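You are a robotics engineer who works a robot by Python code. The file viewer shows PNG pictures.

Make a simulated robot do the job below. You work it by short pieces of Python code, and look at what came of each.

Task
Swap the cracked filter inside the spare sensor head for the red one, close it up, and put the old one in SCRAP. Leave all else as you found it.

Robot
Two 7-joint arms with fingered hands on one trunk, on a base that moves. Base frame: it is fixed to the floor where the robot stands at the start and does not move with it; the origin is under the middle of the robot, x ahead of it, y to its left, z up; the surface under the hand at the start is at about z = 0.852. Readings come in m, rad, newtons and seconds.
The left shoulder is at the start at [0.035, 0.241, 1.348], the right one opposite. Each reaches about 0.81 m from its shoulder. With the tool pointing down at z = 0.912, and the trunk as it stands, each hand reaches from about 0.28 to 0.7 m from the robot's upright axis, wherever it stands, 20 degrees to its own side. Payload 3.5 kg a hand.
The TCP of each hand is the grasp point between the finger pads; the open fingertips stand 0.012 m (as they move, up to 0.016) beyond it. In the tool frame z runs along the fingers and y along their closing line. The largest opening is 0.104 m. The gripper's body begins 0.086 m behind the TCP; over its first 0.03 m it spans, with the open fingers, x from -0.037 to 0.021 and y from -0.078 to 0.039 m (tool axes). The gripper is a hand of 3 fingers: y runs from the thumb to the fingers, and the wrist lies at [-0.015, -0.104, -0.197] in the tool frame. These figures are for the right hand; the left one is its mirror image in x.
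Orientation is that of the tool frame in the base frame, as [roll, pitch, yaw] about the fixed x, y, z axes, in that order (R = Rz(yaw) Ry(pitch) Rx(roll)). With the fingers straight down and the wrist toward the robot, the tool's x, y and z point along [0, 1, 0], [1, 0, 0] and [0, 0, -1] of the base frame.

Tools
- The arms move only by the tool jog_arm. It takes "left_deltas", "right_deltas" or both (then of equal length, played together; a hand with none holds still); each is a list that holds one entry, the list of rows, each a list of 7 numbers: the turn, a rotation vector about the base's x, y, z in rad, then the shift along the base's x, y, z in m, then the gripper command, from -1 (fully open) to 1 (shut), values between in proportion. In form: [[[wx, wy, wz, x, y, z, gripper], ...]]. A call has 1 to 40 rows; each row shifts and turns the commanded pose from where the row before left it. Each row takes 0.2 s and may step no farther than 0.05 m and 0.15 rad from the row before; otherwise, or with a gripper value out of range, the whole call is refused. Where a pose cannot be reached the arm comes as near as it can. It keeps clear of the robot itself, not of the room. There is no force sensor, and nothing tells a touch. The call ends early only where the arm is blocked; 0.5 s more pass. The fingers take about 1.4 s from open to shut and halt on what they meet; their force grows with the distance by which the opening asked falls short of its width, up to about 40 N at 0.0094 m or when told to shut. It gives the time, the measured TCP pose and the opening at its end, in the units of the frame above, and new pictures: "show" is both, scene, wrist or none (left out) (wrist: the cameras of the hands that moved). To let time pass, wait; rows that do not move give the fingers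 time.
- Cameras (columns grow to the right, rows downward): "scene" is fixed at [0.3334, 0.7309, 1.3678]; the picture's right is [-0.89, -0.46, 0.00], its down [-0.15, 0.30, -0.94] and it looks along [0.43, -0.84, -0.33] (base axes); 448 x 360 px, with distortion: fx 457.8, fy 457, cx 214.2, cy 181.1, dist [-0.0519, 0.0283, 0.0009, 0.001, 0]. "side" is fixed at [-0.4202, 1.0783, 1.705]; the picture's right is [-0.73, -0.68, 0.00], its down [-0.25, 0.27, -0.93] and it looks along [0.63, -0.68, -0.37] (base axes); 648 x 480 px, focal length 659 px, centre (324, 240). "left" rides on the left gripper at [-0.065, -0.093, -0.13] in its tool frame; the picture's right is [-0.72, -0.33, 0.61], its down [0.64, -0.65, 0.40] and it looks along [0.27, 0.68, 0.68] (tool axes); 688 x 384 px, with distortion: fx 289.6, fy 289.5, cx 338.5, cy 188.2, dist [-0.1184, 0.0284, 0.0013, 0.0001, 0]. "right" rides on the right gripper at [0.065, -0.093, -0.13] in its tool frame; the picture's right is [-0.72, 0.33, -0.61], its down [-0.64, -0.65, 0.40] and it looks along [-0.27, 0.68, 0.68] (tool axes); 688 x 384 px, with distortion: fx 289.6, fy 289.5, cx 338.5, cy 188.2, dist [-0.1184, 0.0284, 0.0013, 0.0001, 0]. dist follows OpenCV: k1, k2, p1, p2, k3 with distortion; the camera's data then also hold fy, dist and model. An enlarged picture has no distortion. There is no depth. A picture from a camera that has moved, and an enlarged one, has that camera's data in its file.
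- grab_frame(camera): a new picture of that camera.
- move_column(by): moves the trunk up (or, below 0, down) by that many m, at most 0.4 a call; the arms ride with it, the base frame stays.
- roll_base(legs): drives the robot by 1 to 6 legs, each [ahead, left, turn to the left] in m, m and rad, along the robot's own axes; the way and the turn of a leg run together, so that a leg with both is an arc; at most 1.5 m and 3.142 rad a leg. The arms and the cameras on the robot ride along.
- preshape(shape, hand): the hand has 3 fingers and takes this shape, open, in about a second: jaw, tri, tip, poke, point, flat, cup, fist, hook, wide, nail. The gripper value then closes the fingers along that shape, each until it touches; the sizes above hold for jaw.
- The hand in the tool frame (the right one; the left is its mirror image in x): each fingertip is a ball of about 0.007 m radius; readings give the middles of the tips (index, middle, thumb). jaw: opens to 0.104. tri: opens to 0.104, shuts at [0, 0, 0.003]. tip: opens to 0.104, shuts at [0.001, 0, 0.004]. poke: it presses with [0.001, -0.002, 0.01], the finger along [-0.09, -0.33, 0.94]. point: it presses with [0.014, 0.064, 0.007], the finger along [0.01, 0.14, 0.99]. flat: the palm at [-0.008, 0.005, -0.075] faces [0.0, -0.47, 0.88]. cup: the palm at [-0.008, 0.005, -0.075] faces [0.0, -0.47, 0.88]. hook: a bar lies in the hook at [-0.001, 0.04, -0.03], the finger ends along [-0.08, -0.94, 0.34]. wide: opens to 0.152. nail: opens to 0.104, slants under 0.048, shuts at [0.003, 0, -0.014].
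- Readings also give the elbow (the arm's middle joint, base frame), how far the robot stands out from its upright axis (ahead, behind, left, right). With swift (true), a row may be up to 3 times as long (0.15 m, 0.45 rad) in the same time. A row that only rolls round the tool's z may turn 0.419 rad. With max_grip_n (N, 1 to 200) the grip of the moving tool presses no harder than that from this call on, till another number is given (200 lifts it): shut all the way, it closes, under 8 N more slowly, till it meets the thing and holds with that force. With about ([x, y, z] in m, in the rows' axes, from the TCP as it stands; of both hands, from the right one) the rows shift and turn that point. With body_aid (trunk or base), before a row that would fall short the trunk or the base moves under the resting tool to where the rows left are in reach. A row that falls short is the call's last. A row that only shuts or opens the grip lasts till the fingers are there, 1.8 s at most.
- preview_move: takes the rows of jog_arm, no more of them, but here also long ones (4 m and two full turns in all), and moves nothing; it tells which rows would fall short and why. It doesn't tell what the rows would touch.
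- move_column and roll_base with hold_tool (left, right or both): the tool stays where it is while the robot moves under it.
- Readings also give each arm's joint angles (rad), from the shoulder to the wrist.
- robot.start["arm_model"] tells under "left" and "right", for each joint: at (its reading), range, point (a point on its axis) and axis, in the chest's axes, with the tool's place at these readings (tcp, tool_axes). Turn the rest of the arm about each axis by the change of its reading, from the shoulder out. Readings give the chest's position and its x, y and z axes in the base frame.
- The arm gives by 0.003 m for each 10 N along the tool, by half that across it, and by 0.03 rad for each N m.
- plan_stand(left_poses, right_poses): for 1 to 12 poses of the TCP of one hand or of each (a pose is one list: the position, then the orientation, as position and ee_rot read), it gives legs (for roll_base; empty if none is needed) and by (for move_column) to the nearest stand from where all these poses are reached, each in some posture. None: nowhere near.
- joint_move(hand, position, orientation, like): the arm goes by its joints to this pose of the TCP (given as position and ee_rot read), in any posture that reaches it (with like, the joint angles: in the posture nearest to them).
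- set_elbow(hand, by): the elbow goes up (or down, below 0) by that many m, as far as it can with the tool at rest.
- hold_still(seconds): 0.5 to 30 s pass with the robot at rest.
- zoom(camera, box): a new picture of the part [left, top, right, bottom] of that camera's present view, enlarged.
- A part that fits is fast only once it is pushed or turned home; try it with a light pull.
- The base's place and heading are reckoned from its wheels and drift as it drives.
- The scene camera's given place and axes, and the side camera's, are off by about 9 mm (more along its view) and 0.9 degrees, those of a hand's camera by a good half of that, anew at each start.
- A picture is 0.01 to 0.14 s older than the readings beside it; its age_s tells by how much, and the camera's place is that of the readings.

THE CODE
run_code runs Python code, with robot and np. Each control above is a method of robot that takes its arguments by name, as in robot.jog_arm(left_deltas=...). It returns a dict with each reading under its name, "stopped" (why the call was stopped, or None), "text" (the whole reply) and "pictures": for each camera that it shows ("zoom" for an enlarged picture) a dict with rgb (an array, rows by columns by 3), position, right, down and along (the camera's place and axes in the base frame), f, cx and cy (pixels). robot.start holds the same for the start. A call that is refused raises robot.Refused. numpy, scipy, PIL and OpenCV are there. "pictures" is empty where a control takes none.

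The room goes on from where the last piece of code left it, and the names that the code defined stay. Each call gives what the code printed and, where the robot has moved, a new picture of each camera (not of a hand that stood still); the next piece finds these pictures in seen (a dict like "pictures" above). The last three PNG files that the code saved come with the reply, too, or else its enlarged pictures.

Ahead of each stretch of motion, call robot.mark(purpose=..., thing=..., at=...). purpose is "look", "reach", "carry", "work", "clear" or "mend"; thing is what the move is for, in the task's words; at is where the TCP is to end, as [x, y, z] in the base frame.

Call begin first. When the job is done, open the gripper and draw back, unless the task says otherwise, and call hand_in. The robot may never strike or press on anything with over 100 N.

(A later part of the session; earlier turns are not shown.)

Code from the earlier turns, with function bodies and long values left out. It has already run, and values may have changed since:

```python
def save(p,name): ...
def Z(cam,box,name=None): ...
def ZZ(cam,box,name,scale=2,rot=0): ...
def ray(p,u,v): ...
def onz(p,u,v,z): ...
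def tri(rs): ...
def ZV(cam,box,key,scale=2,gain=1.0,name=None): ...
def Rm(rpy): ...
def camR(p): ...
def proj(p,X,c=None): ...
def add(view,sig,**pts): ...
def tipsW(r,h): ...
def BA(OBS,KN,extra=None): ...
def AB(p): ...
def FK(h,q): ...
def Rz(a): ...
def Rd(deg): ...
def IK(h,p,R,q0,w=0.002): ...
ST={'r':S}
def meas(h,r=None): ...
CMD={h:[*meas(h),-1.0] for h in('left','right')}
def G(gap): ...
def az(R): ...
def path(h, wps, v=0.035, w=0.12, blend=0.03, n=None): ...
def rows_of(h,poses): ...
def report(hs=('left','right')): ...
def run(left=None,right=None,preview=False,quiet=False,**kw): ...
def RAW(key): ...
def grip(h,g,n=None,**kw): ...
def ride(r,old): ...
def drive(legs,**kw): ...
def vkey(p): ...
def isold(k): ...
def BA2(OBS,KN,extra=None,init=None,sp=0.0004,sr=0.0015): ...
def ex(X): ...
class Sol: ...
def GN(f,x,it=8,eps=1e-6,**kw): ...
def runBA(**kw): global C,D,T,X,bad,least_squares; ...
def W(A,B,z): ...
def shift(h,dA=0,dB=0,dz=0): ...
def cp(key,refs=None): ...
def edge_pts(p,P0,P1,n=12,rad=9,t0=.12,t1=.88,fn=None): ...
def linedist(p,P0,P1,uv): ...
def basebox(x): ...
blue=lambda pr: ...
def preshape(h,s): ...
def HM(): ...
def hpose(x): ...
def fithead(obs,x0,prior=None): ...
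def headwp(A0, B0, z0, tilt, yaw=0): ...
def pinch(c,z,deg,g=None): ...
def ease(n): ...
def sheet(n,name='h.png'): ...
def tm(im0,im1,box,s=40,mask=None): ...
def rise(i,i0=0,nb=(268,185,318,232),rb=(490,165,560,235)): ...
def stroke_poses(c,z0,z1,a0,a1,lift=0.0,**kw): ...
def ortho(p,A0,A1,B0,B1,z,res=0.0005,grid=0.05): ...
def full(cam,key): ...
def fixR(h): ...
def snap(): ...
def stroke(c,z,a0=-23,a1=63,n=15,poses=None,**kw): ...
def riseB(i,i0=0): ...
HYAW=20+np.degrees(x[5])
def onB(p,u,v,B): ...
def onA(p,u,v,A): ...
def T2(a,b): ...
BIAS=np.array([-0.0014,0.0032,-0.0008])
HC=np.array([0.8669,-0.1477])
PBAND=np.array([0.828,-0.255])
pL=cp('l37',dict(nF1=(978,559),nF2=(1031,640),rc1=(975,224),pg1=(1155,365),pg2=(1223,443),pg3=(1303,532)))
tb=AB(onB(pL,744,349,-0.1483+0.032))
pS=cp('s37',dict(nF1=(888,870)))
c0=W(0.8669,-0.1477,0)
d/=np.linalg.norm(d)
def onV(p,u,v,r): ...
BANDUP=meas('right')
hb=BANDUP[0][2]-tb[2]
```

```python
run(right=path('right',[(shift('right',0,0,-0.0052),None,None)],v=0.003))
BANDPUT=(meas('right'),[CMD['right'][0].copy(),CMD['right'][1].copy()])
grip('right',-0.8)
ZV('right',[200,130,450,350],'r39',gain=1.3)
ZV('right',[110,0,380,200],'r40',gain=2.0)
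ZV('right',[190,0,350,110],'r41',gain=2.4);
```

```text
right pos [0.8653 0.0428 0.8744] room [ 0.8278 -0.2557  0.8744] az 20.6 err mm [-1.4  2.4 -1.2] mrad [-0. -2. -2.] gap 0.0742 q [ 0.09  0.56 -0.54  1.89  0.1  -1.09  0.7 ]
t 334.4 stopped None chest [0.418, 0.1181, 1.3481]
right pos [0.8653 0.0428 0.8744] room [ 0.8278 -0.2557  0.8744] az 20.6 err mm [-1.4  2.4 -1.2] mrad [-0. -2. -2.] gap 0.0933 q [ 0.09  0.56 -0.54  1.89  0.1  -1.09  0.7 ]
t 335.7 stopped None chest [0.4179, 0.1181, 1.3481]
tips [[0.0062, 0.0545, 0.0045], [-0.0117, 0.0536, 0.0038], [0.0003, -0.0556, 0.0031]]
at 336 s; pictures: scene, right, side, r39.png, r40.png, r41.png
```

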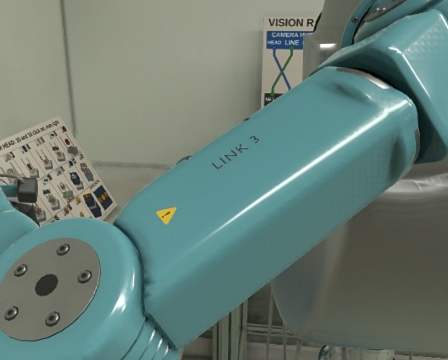

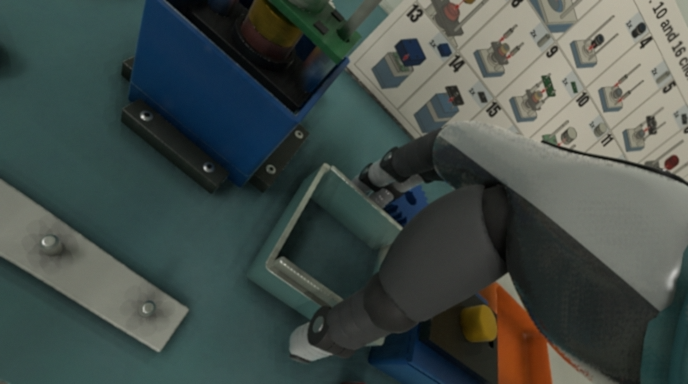

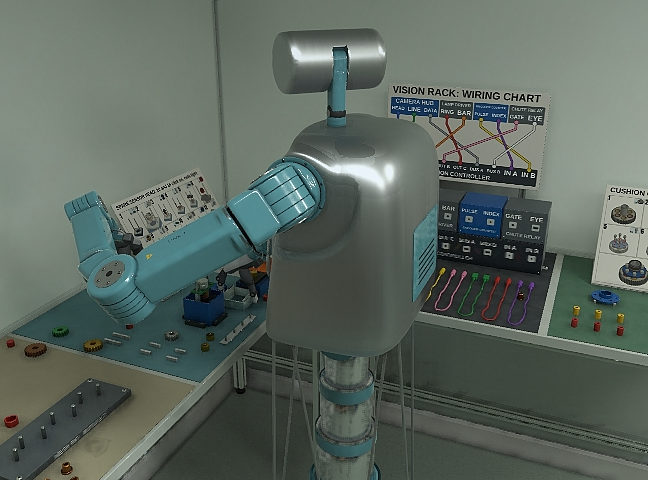

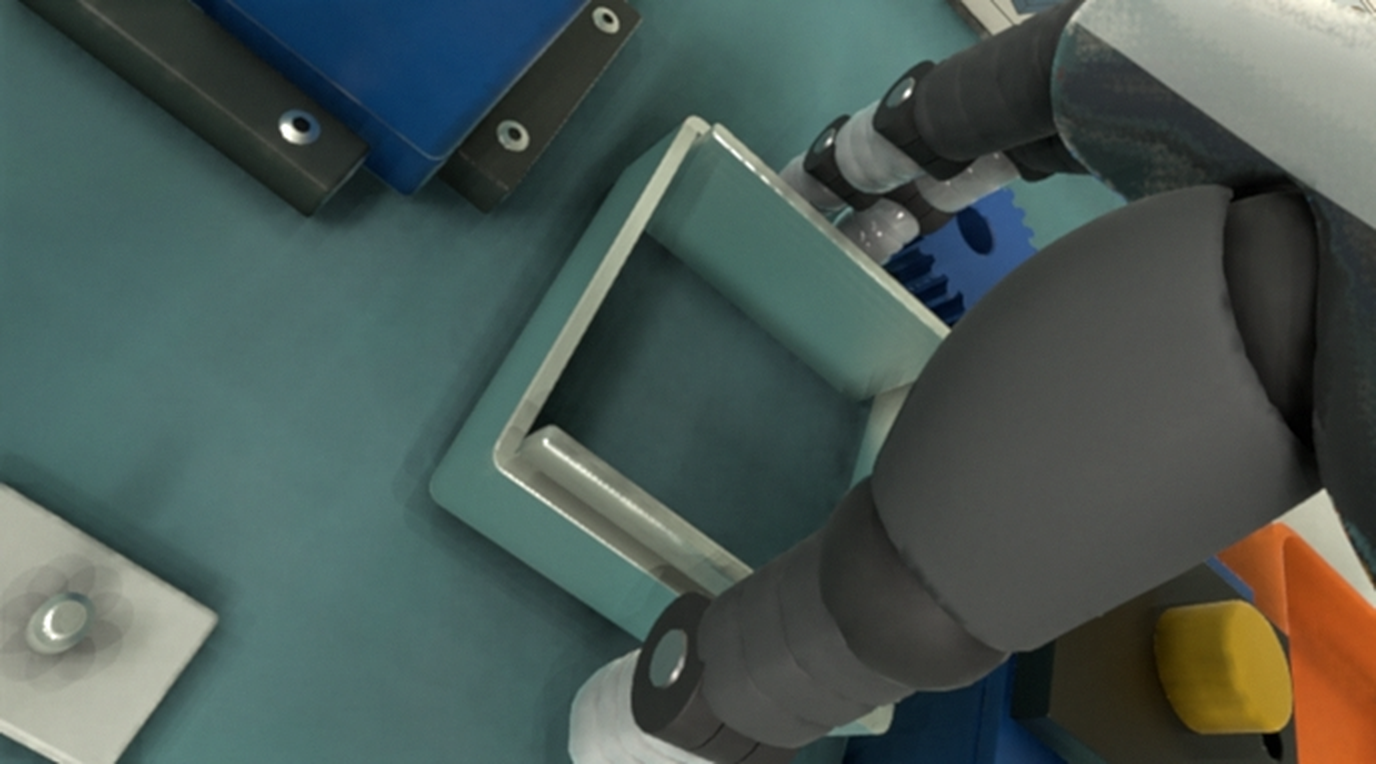

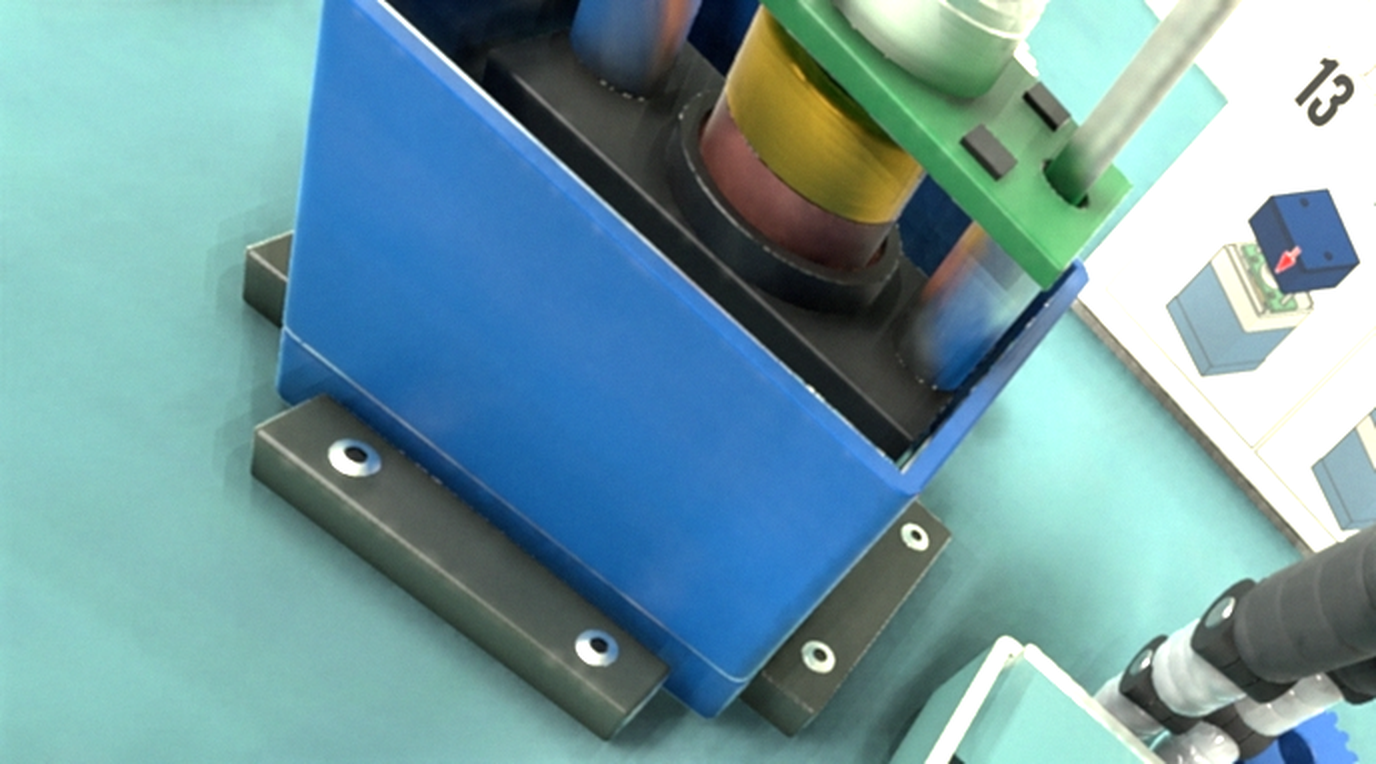

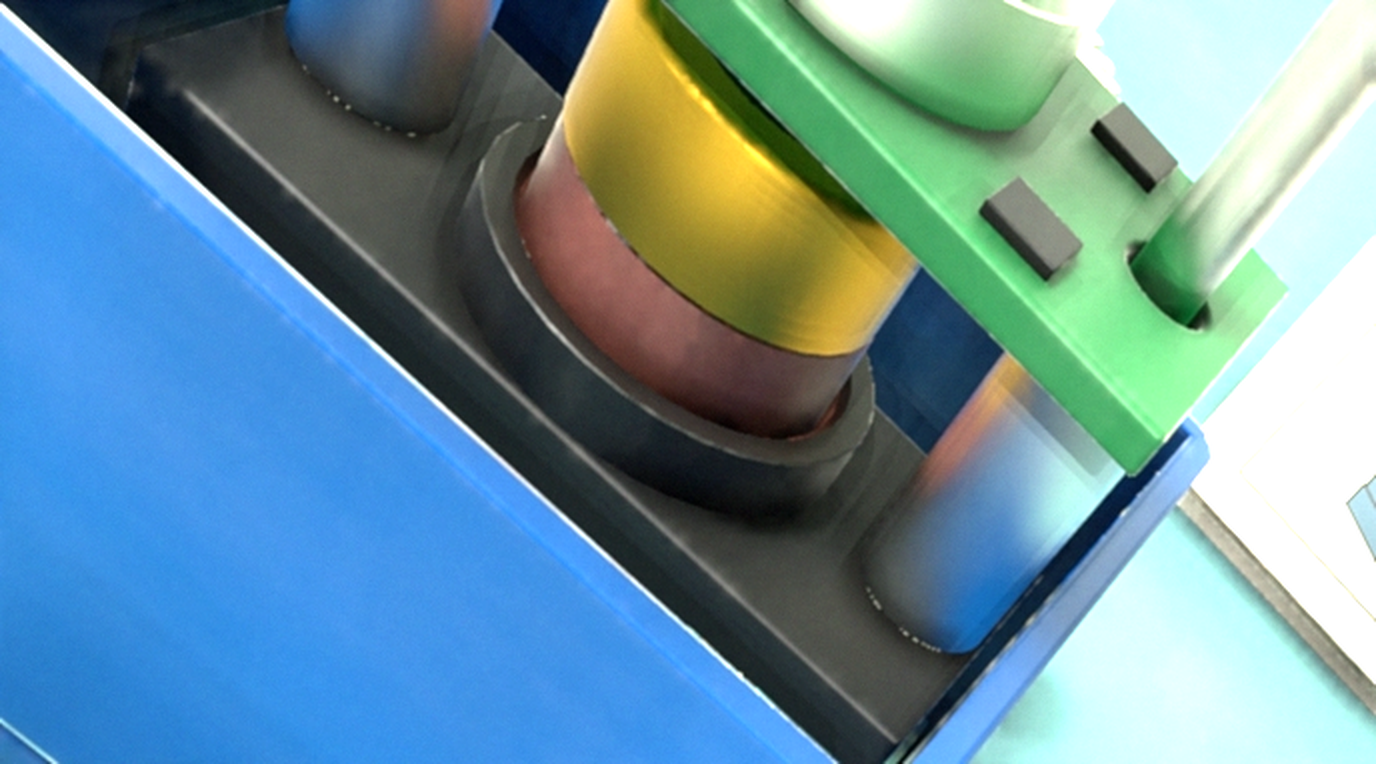

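```python
robot.mark(purpose='reach',thing='circuit board, by its heat sink',at=list(W(*HC,0.9595)))
JC=np.array([-0.0015,0.0008,0])
def jaw(c,z,deg,g=None):
    R=Rd(deg); return (W(c[0],c[1],z)-R@JC-BIAS,R,g)
SINK=np.array([0.8662,-0.1482])
run(right=path('right',[(shift('right',0,0,0.04),None,None),jaw([0.862,-0.245],0.965,HYAW),jaw(SINK,0.968,HYAW,-0.5),jaw(SINK,0.9598,HYAW,G(0.042))],v=[0.02,0.03,0.03,0.008]))
print(ST['r']['right_fingertips'])
ZV('right',[230,170,420,330],'r42',gain=1.3)
ZV('left',[325,55,440,160],'l42',gain=1.7);
```

```text
right pos [0.8628 0.1578 0.9595] room [ 0.8647 -0.1468  0.9595] az 20.6 err mm [-2.   2.9 -1.1] mrad [-1.  0. -2.] gap 0.0474 q [ 0.37  0.31 -0.69  1.93  0.03 -1.48  0.74]
t 338.6 stopped None chest [0.418, 0.1182, 1.3472]
[[0.006, 0.0286, 0.0041], [-0.0107, 0.0303, 0.0039], [0.0002, -0.0311, 0.0023]]
at 339 s; pictures: scene, right, side, r42.png, l42.png
```

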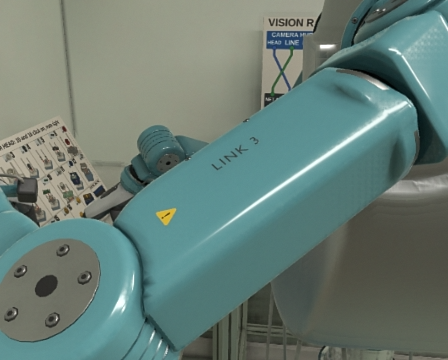

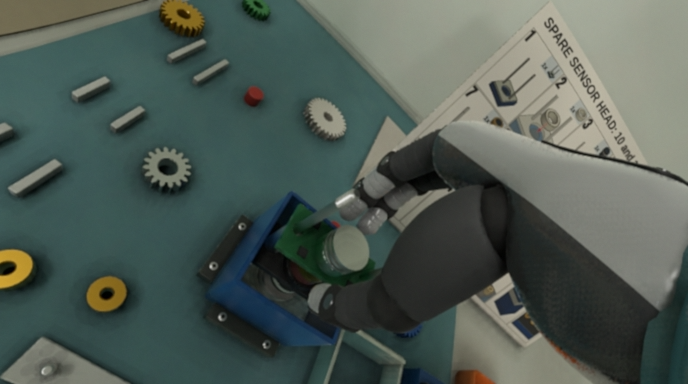

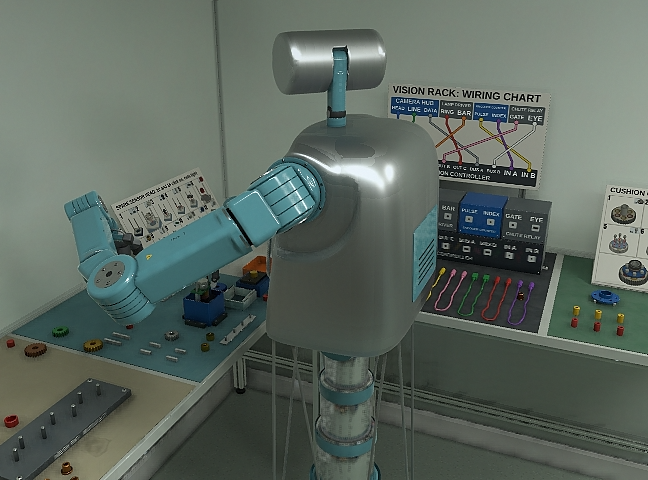

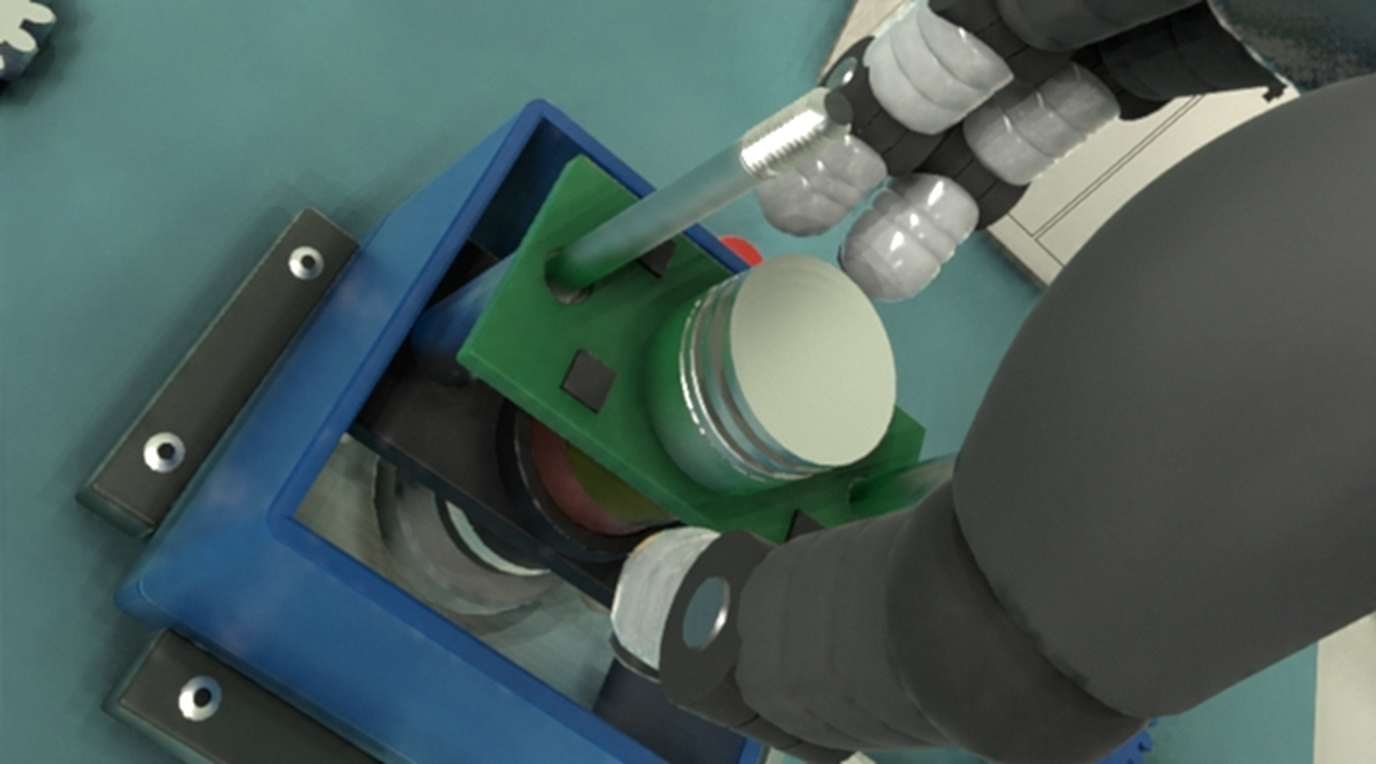

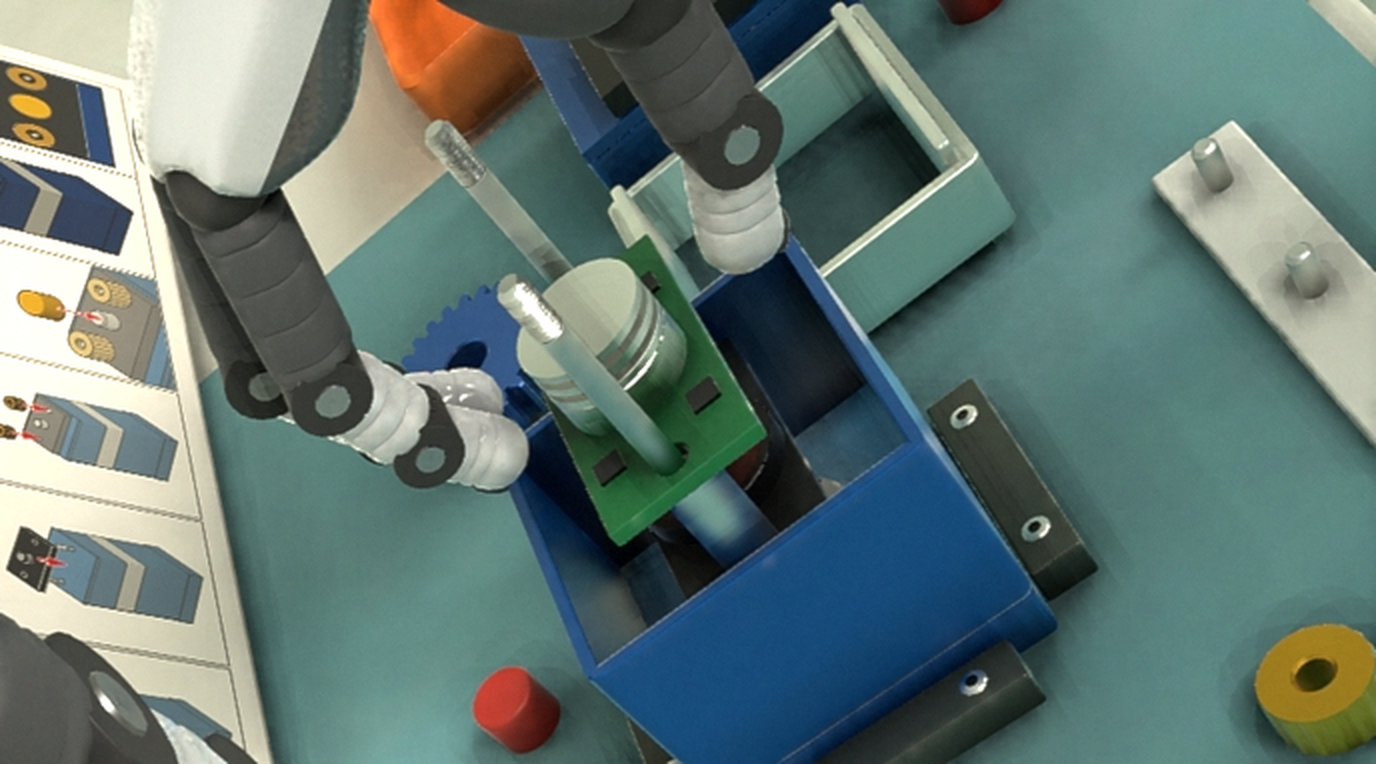

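```python
grip('right',1,10)
PCBGRAB=(meas('right'),[CMD['right'][0].copy(),CMD['right'][1].copy()],ST['r']['right_fingertips'])
ZV('right',[230,170,420,330],'r43',gain=1.3)
PPCB=np.array([0.832,-0.040])
robot.mark(purpose='carry',thing='circuit board with its heat sink',at=list(W(*PPCB,0.872)))
run(right=path('right',[(shift('right',0,0,0.014),None,None)],v=0.004))
ZV('right',[230,170,420,330],'r44',gain=1.3)
ZV('left',[325,55,440,160],'l44',gain=1.7);
```

```text
right pos [0.8632 0.1583 0.9595] room [ 0.8653 -0.1465  0.9595] az 20.6 err mm [-1.6  3.4 -1.1] mrad [-0. -2. -2.] gap 0.0218 q [ 0.37  0.31 -0.69  1.93  0.03 -1.48  0.74]
t 340.3 stopped None chest [0.4182, 0.1183, 1.3472]
tips [[0.0059, 0.0168, 0.0026], [-0.0108, 0.0169, 0.0043], [-0.0006, -0.0187, 0.0032]]
right pos [0.8629 0.1583 0.9729] room [ 0.865  -0.1464  0.9729] az 20.8 err mm [-1.9  3.4 -1.7] mrad [-0. -2. -0.] gap 0.0207 q [ 0.38  0.31 -0.68  1.96  0.04 -1.52  0.73]
t 341.9 stopped None chest [0.4181, 0.1182, 1.3472]
at 343 s; pictures: scene, right, side, r43.png, r44.png, l44.png
```

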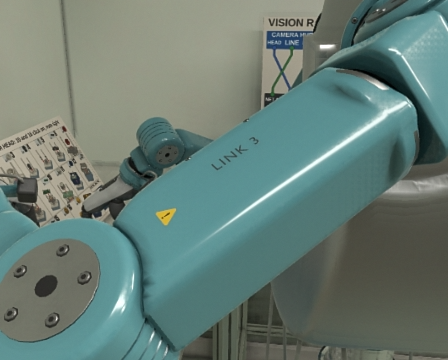

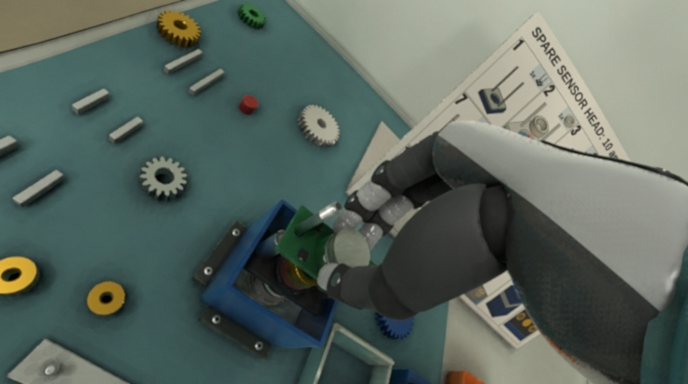

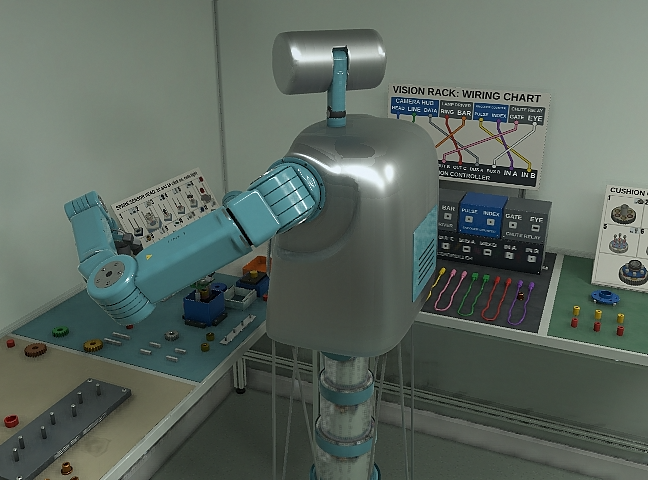

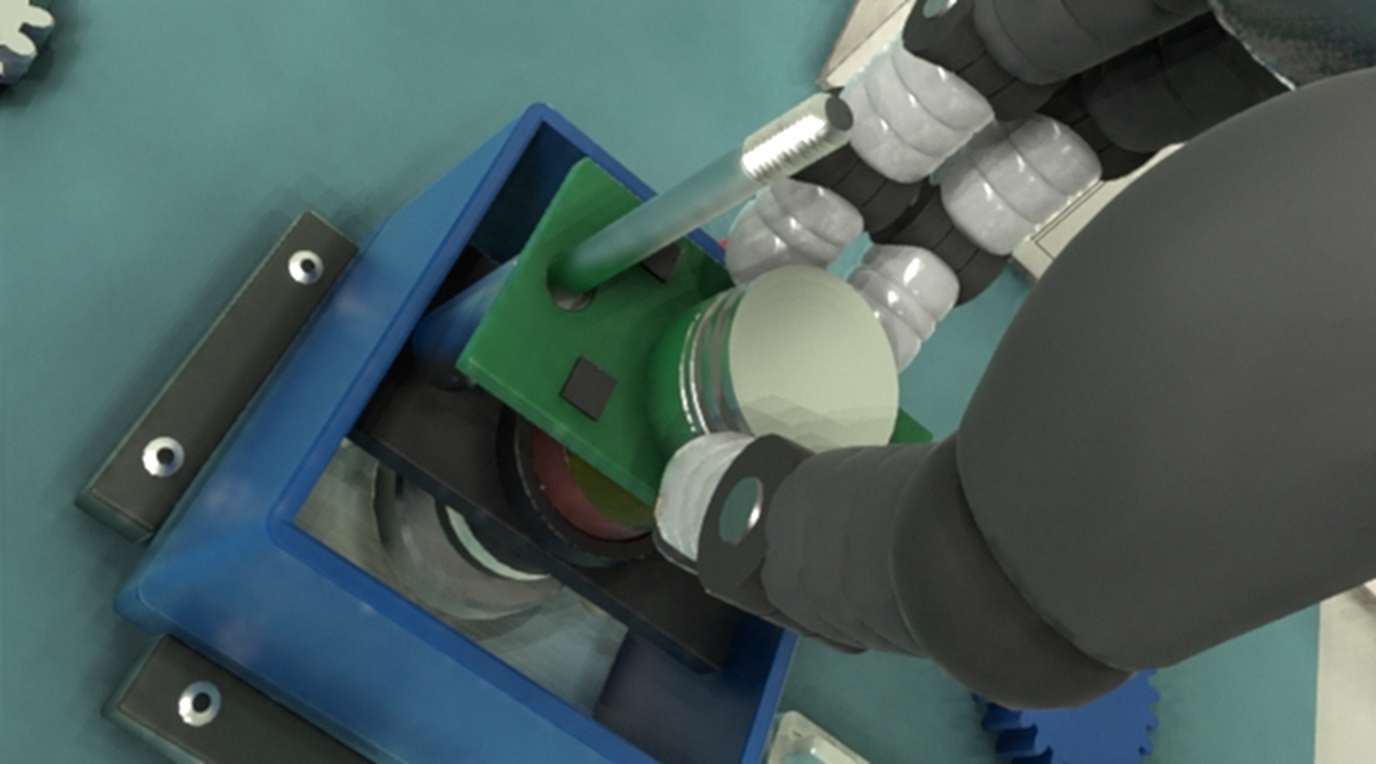

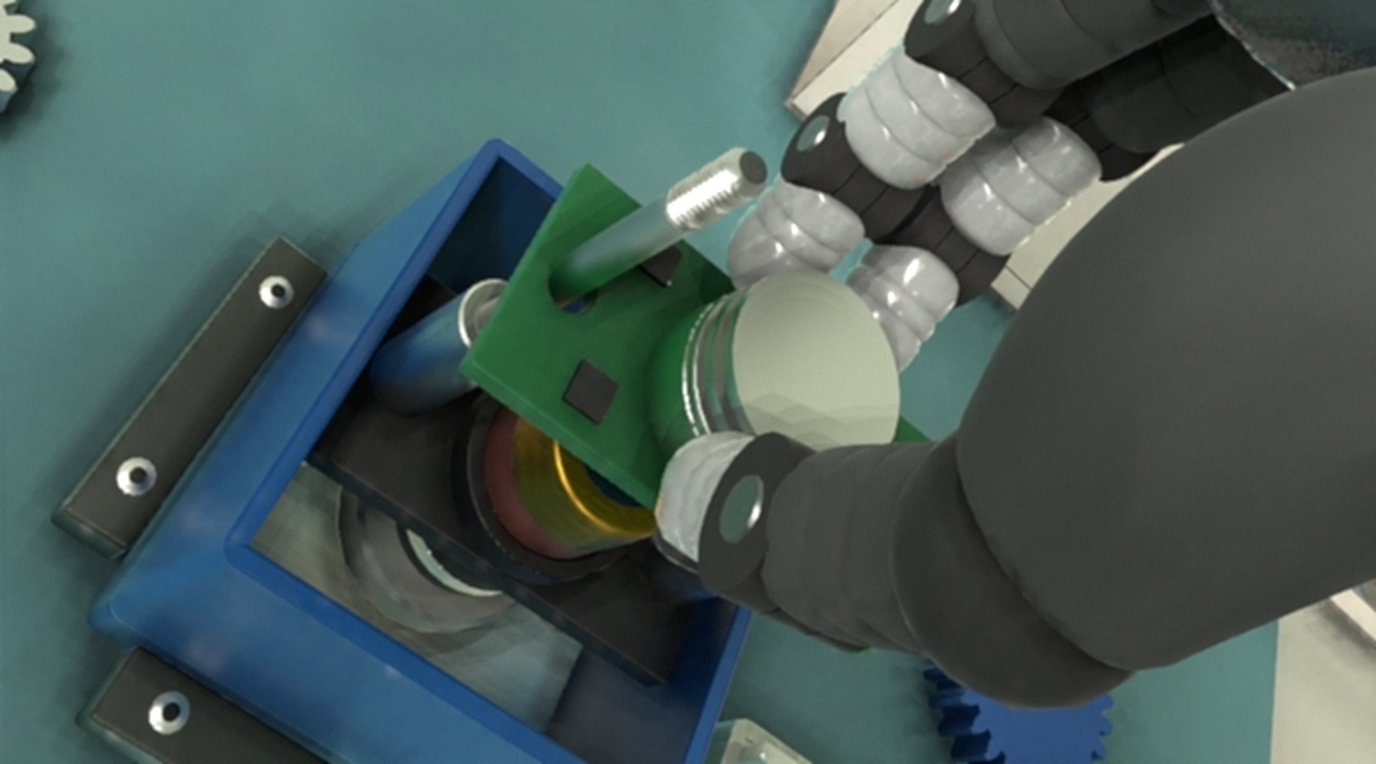

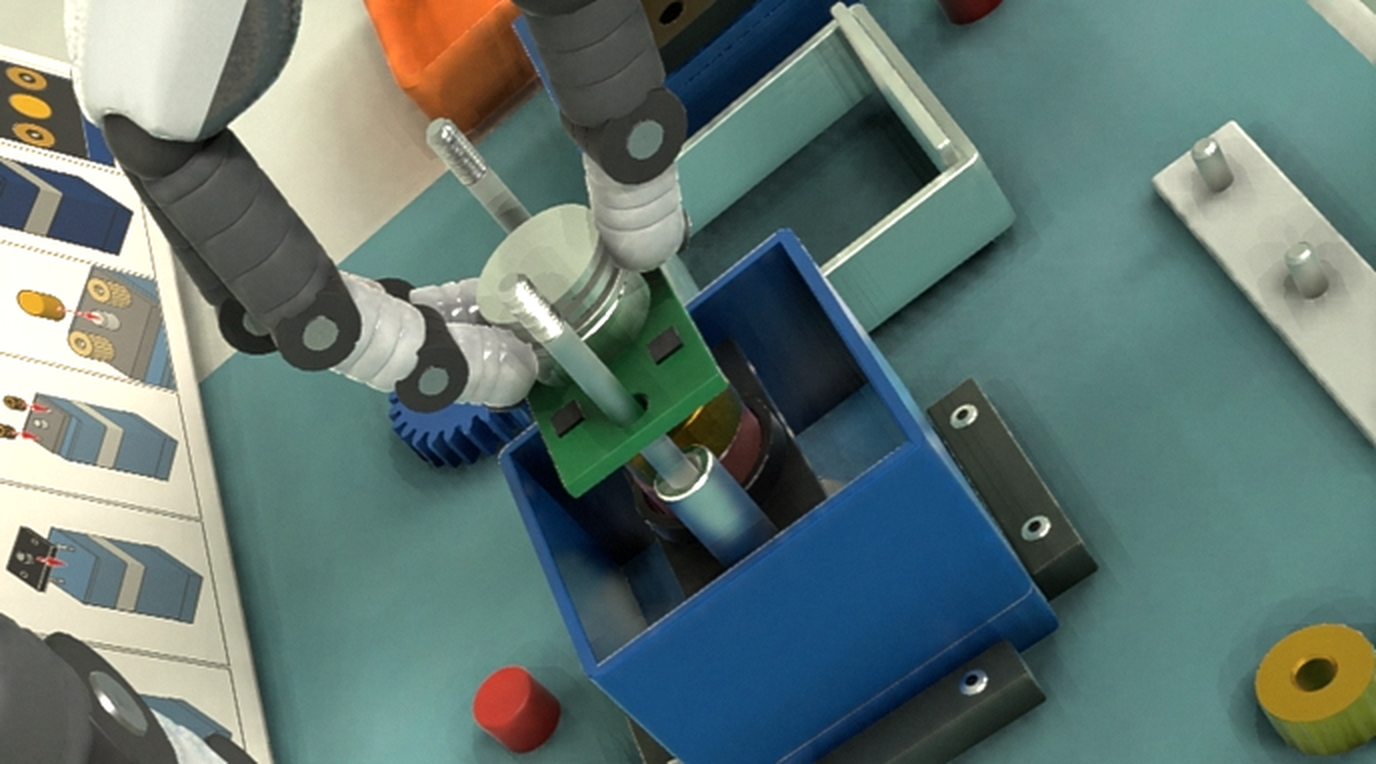

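```python
run(right=path('right',[(shift('right',0.0008,0,0.012),None,None),(shift('right',0.0008,0,0.058),None,None)],v=[0.006,0.01]))
PCBUP=meas('right')
ZV('right',[200,170,400,350],'r45',gain=1.3)
ZV('left',[300,30,440,160],'l45',gain=1.7);
```

```text
right pos [0.8643 0.1568 1.0315] room [ 0.8658 -0.1483  1.0315] az 20.6 err mm [-1.2  1.6 -1.1] mrad [-0. -2. -2.] gap 0.0204 q [ 0.47  0.29 -0.64  2.06  0.1  -1.71  0.69]
t 345.3 stopped None chest [0.4181, 0.1182, 1.3472]
at 345 s; pictures: scene, right, side, r45.png, l45.png
```

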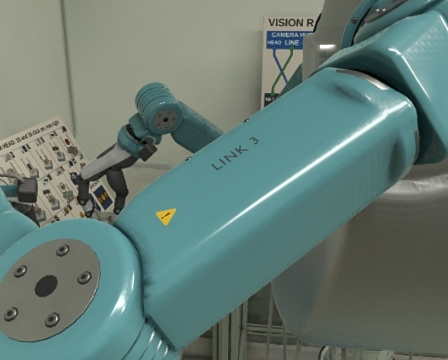

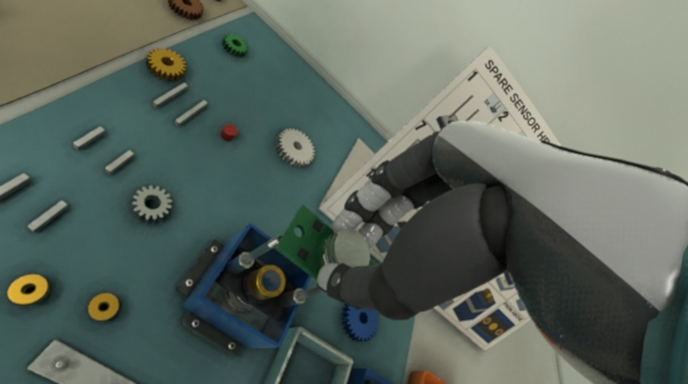

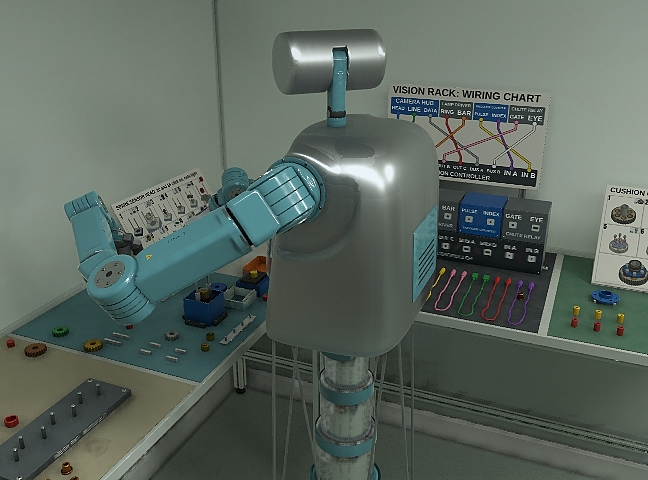

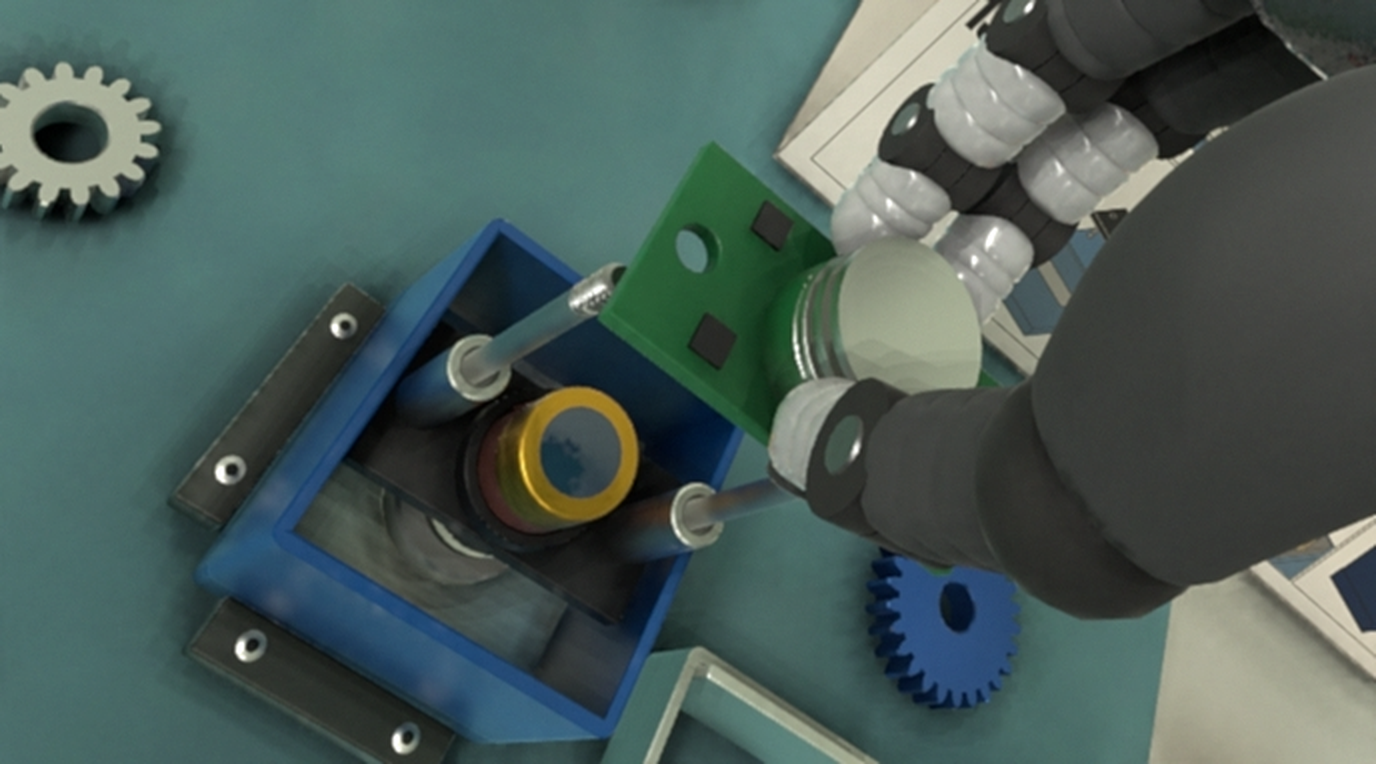

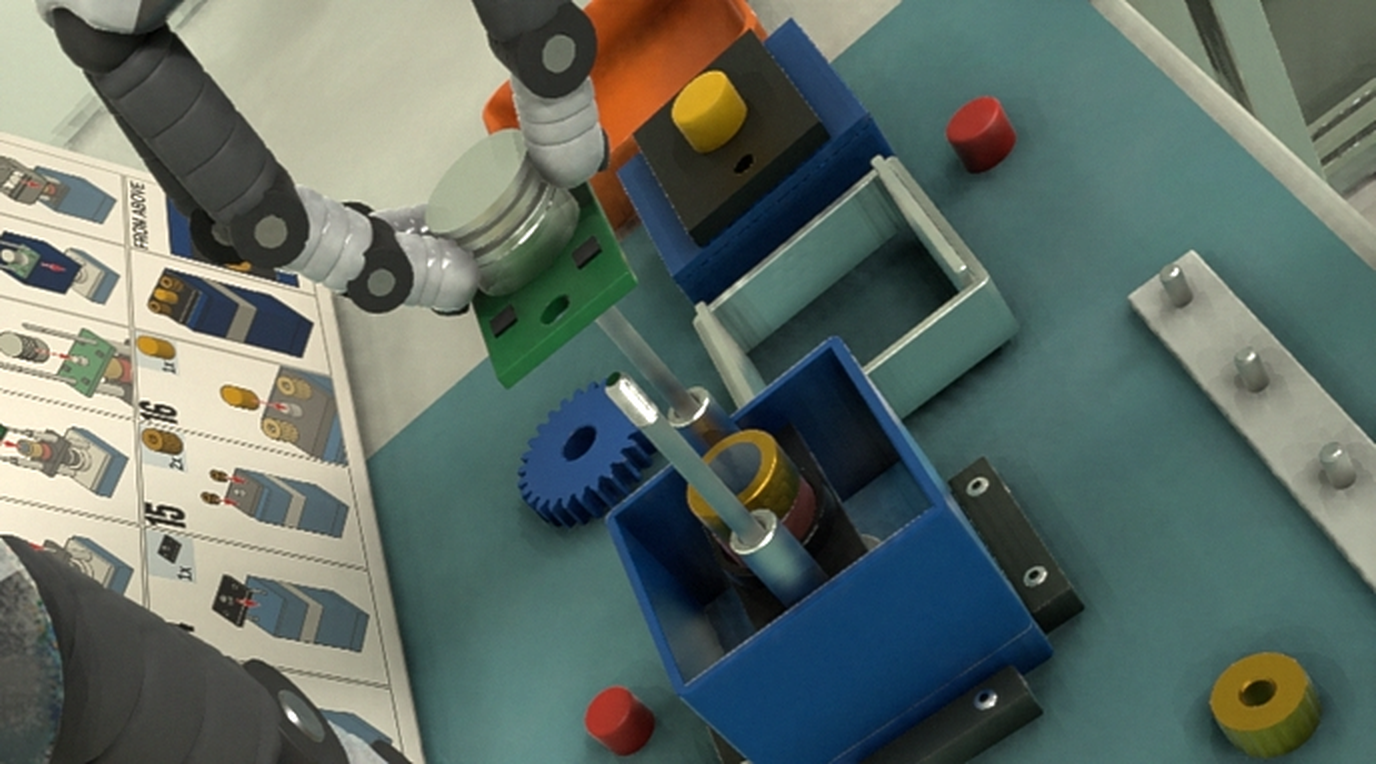

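```python
PPCB=np.array([0.828,-0.034])
run(right=path('right',[jaw([0.845,-0.07],1.03,HYAW),jaw([0.831,-0.04],0.985,HYAW),jaw(PPCB,0.93,HYAW),jaw(PPCB,0.879,HYAW)],v=[0.028,0.028,0.028,0.018]))
ZV('right',[200,150,420,350],'r46',gain=1.3)
ZV('left',[370,120,520,250],'l46',gain=1.5);
```

```text
right pos [0.7885 0.2511 0.8785] room [ 0.8268 -0.0337  0.8785] az 20.6 err mm [-1.3  1.9 -1.3] mrad [-3. -1. -2.] gap 0.0201 q [ 0.42  0.13 -1.06  1.61 -0.17 -1.36  1.08]
t 348.0 stopped None chest [0.418, 0.1181, 1.348]
at 348 s; pictures: scene, right, side, r46.png, l46.png
```

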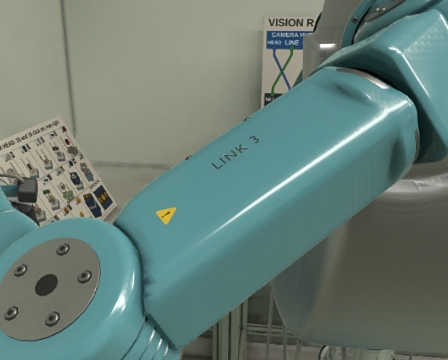

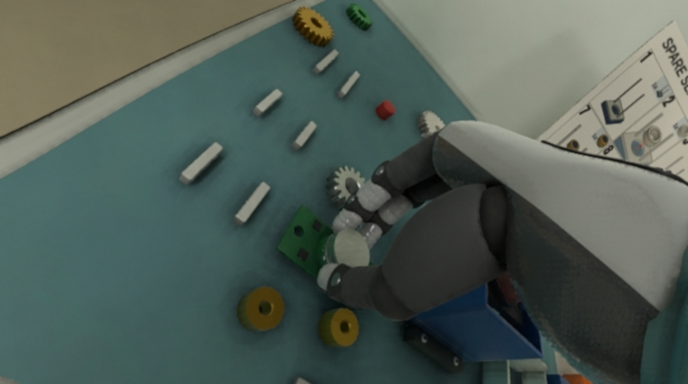

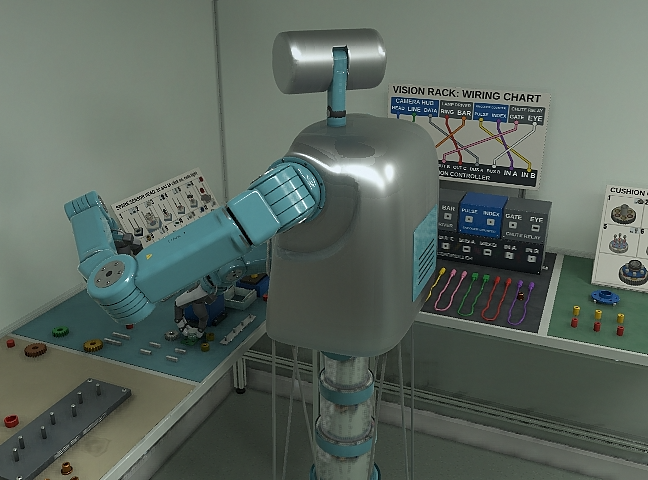

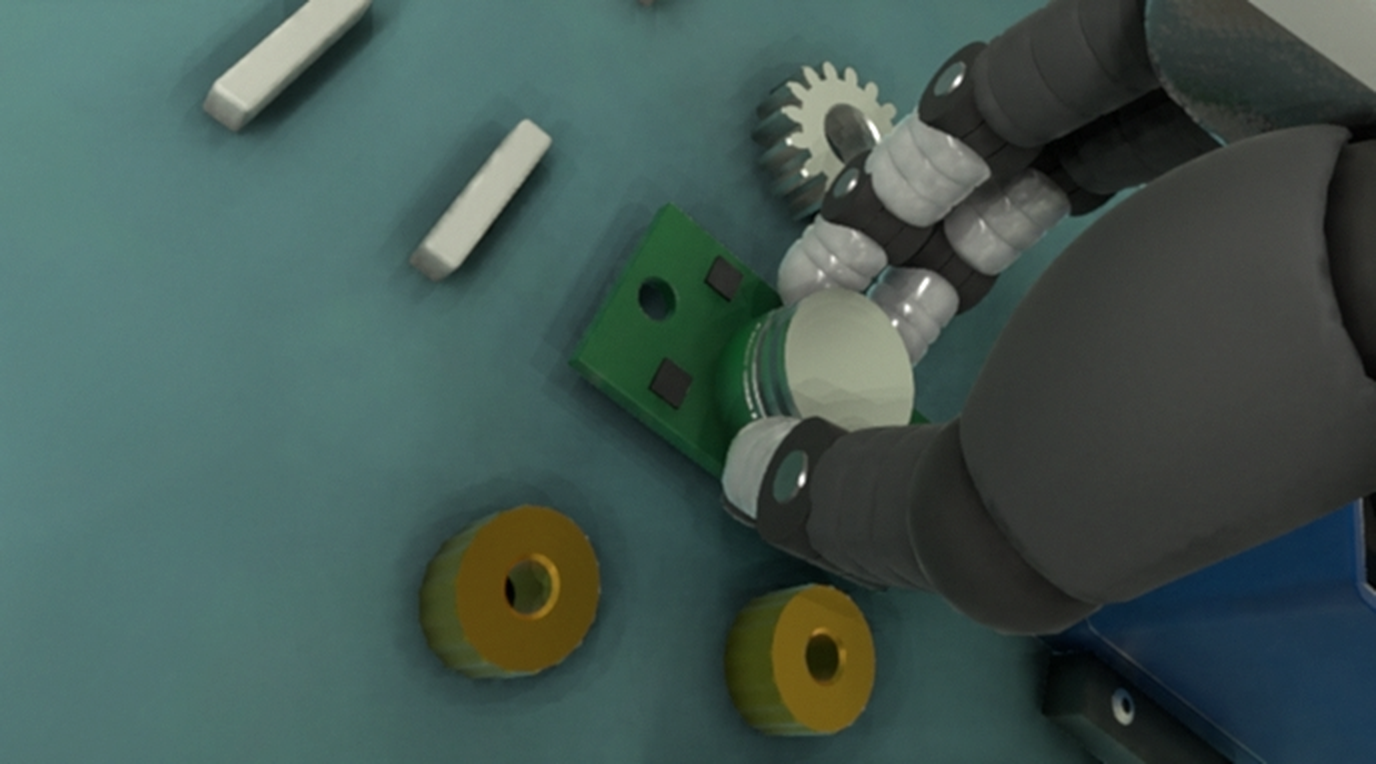

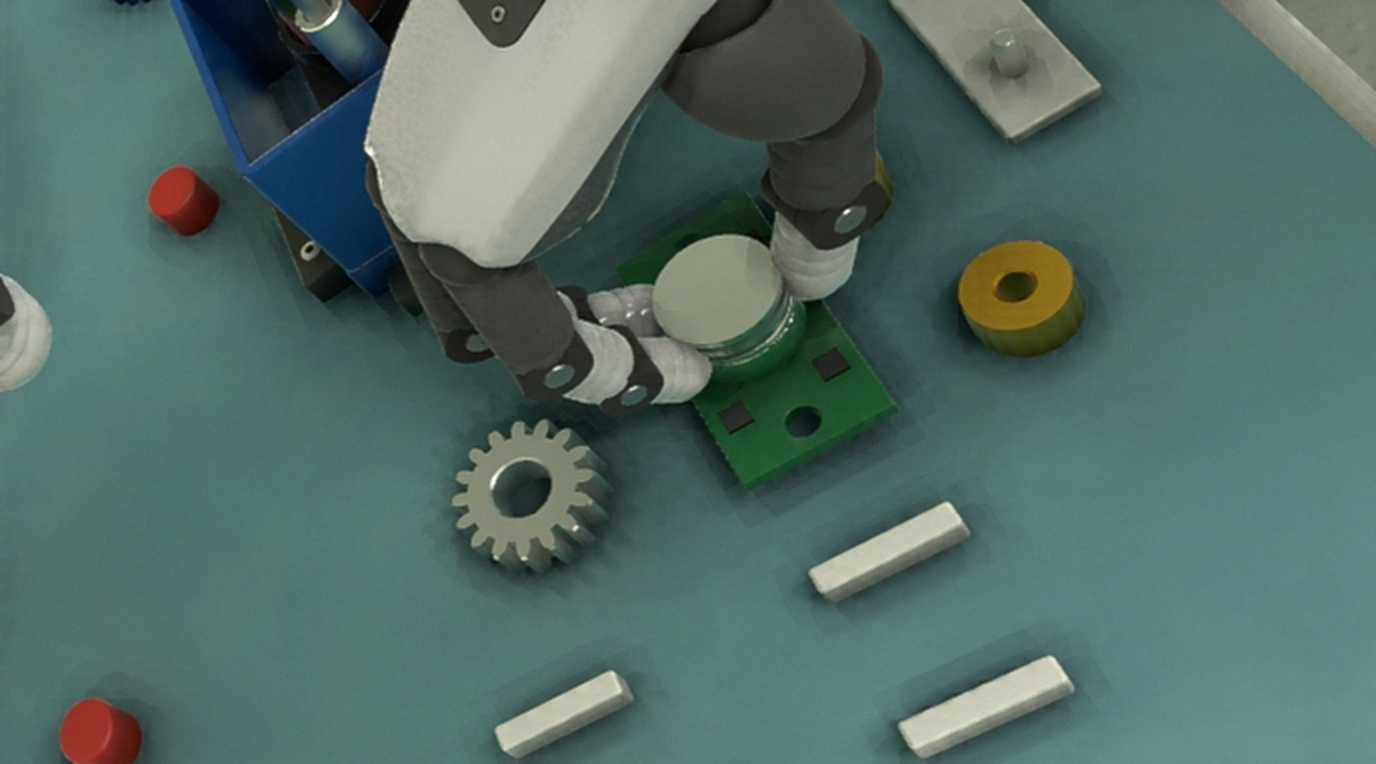

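```python
pR=cp('r45',dict(nL1=(343,325),nL2=(230,469),nF2=(250,645),nF1=(405,738),sg=(70,131),bg=(957,605))); pL=cp('l45',dict(nL2=(986,698),nF2=(1035,576),nF1=(977,485),pg1=(1173,273),pg2=(1247,358),pg3=(1333,452),rc1=(975,118),bg=(578,442)))
print('lens top',T2((580,451),(735,469)), AB(onz(pR,580,451,0.9385)))
run(right=path('right',[(shift('right',0,0,-0.007),None,None)],v=0.003))
PCBPUT=(meas('right'),[CMD['right'][0].copy(),CMD['right'][1].copy()])
grip('right',G(0.036))
ZV('right',[230,170,420,330],'r47',gain=1.3)
robot.mark(purpose='reach',thing='brass lens ring over the filter',at=list(W(*HC,0.936)))
LENS=np.array([0.8665,-0.1478])
run(right=path('right',[(shift('right',0,0,0.035),None,None),jaw([0.86,-0.06],0.965,HYAW,G(0.052)),jaw(LENS,0.965,HYAW,G(0.052)),jaw(LENS,0.9365,HYAW,G(0.040))],v=[0.018,0.03,0.025,0.012]))
print(ST['r']['right_fingertips'])
ZV('right',[230,170,420,330],'r48',gain=1.5)
ZV('left',[315,40,440,160],'l48',gain=1.7);
```

```text
r45 refit [-0.0019  0.0011  0.0003  0.0004  0.0006  0.0003] 1.6
l45 refit [-0.      0.0009 -0.0004  0.0001 -0.      0.    ] 1.3
lens top (array([ 0.8648, -0.1477,  0.9381]), np.float64(0.53)) [ 0.8651 -0.1478  0.9385]
right pos [0.7889 0.2515 0.8722] room [ 0.8273 -0.0335  0.8722] az 20.8 err mm [-0.9  2.3 -0.6] mrad [-0. -2. -0.] gap 0.0201 q [ 0.41  0.13 -1.06  1.59 -0.18 -1.34  1.09]
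t 349.1 stopped None chest [0.4179, 0.1182, 1.348]
right pos [0.789  0.2514 0.8724] room [ 0.8274 -0.0336  0.8724] az 20.6 err mm [-0.8  2.2 -0.4] mrad [-0. -2. -2.] gap 0.0353 q [ 0.41  0.13 -1.06  1.59 -0.18 -1.34  1.09]
t 350.7 stopped None chest [0.4179, 0.1181, 1.348]
tips [[0.0066, 0.025, 0.0038], [-0.0108, 0.0251, 0.0044], [-0.0004, -0.0263, 0.0028]]
right pos [0.8635 0.1586 0.9362] room [ 0.8657 -0.1463  0.9362] az 20.6 err mm [-1.4  3.2 -1.1] mrad [-1.  0. -2.] gap 0.0393 q [ 0.45  0.41 -0.86  1.87  0.08 -1.4   0.9 ]
t 353.6 stopped None chest [0.418, 0.1182, 1.3475]
[[0.0049, 0.0254, 0.0037], [-0.0106, 0.028, 0.0031], [-0.0004, -0.0263, 0.0028]]
at 354 s; pictures: scene, right, side, r47.png, r48.png, l48.png
```

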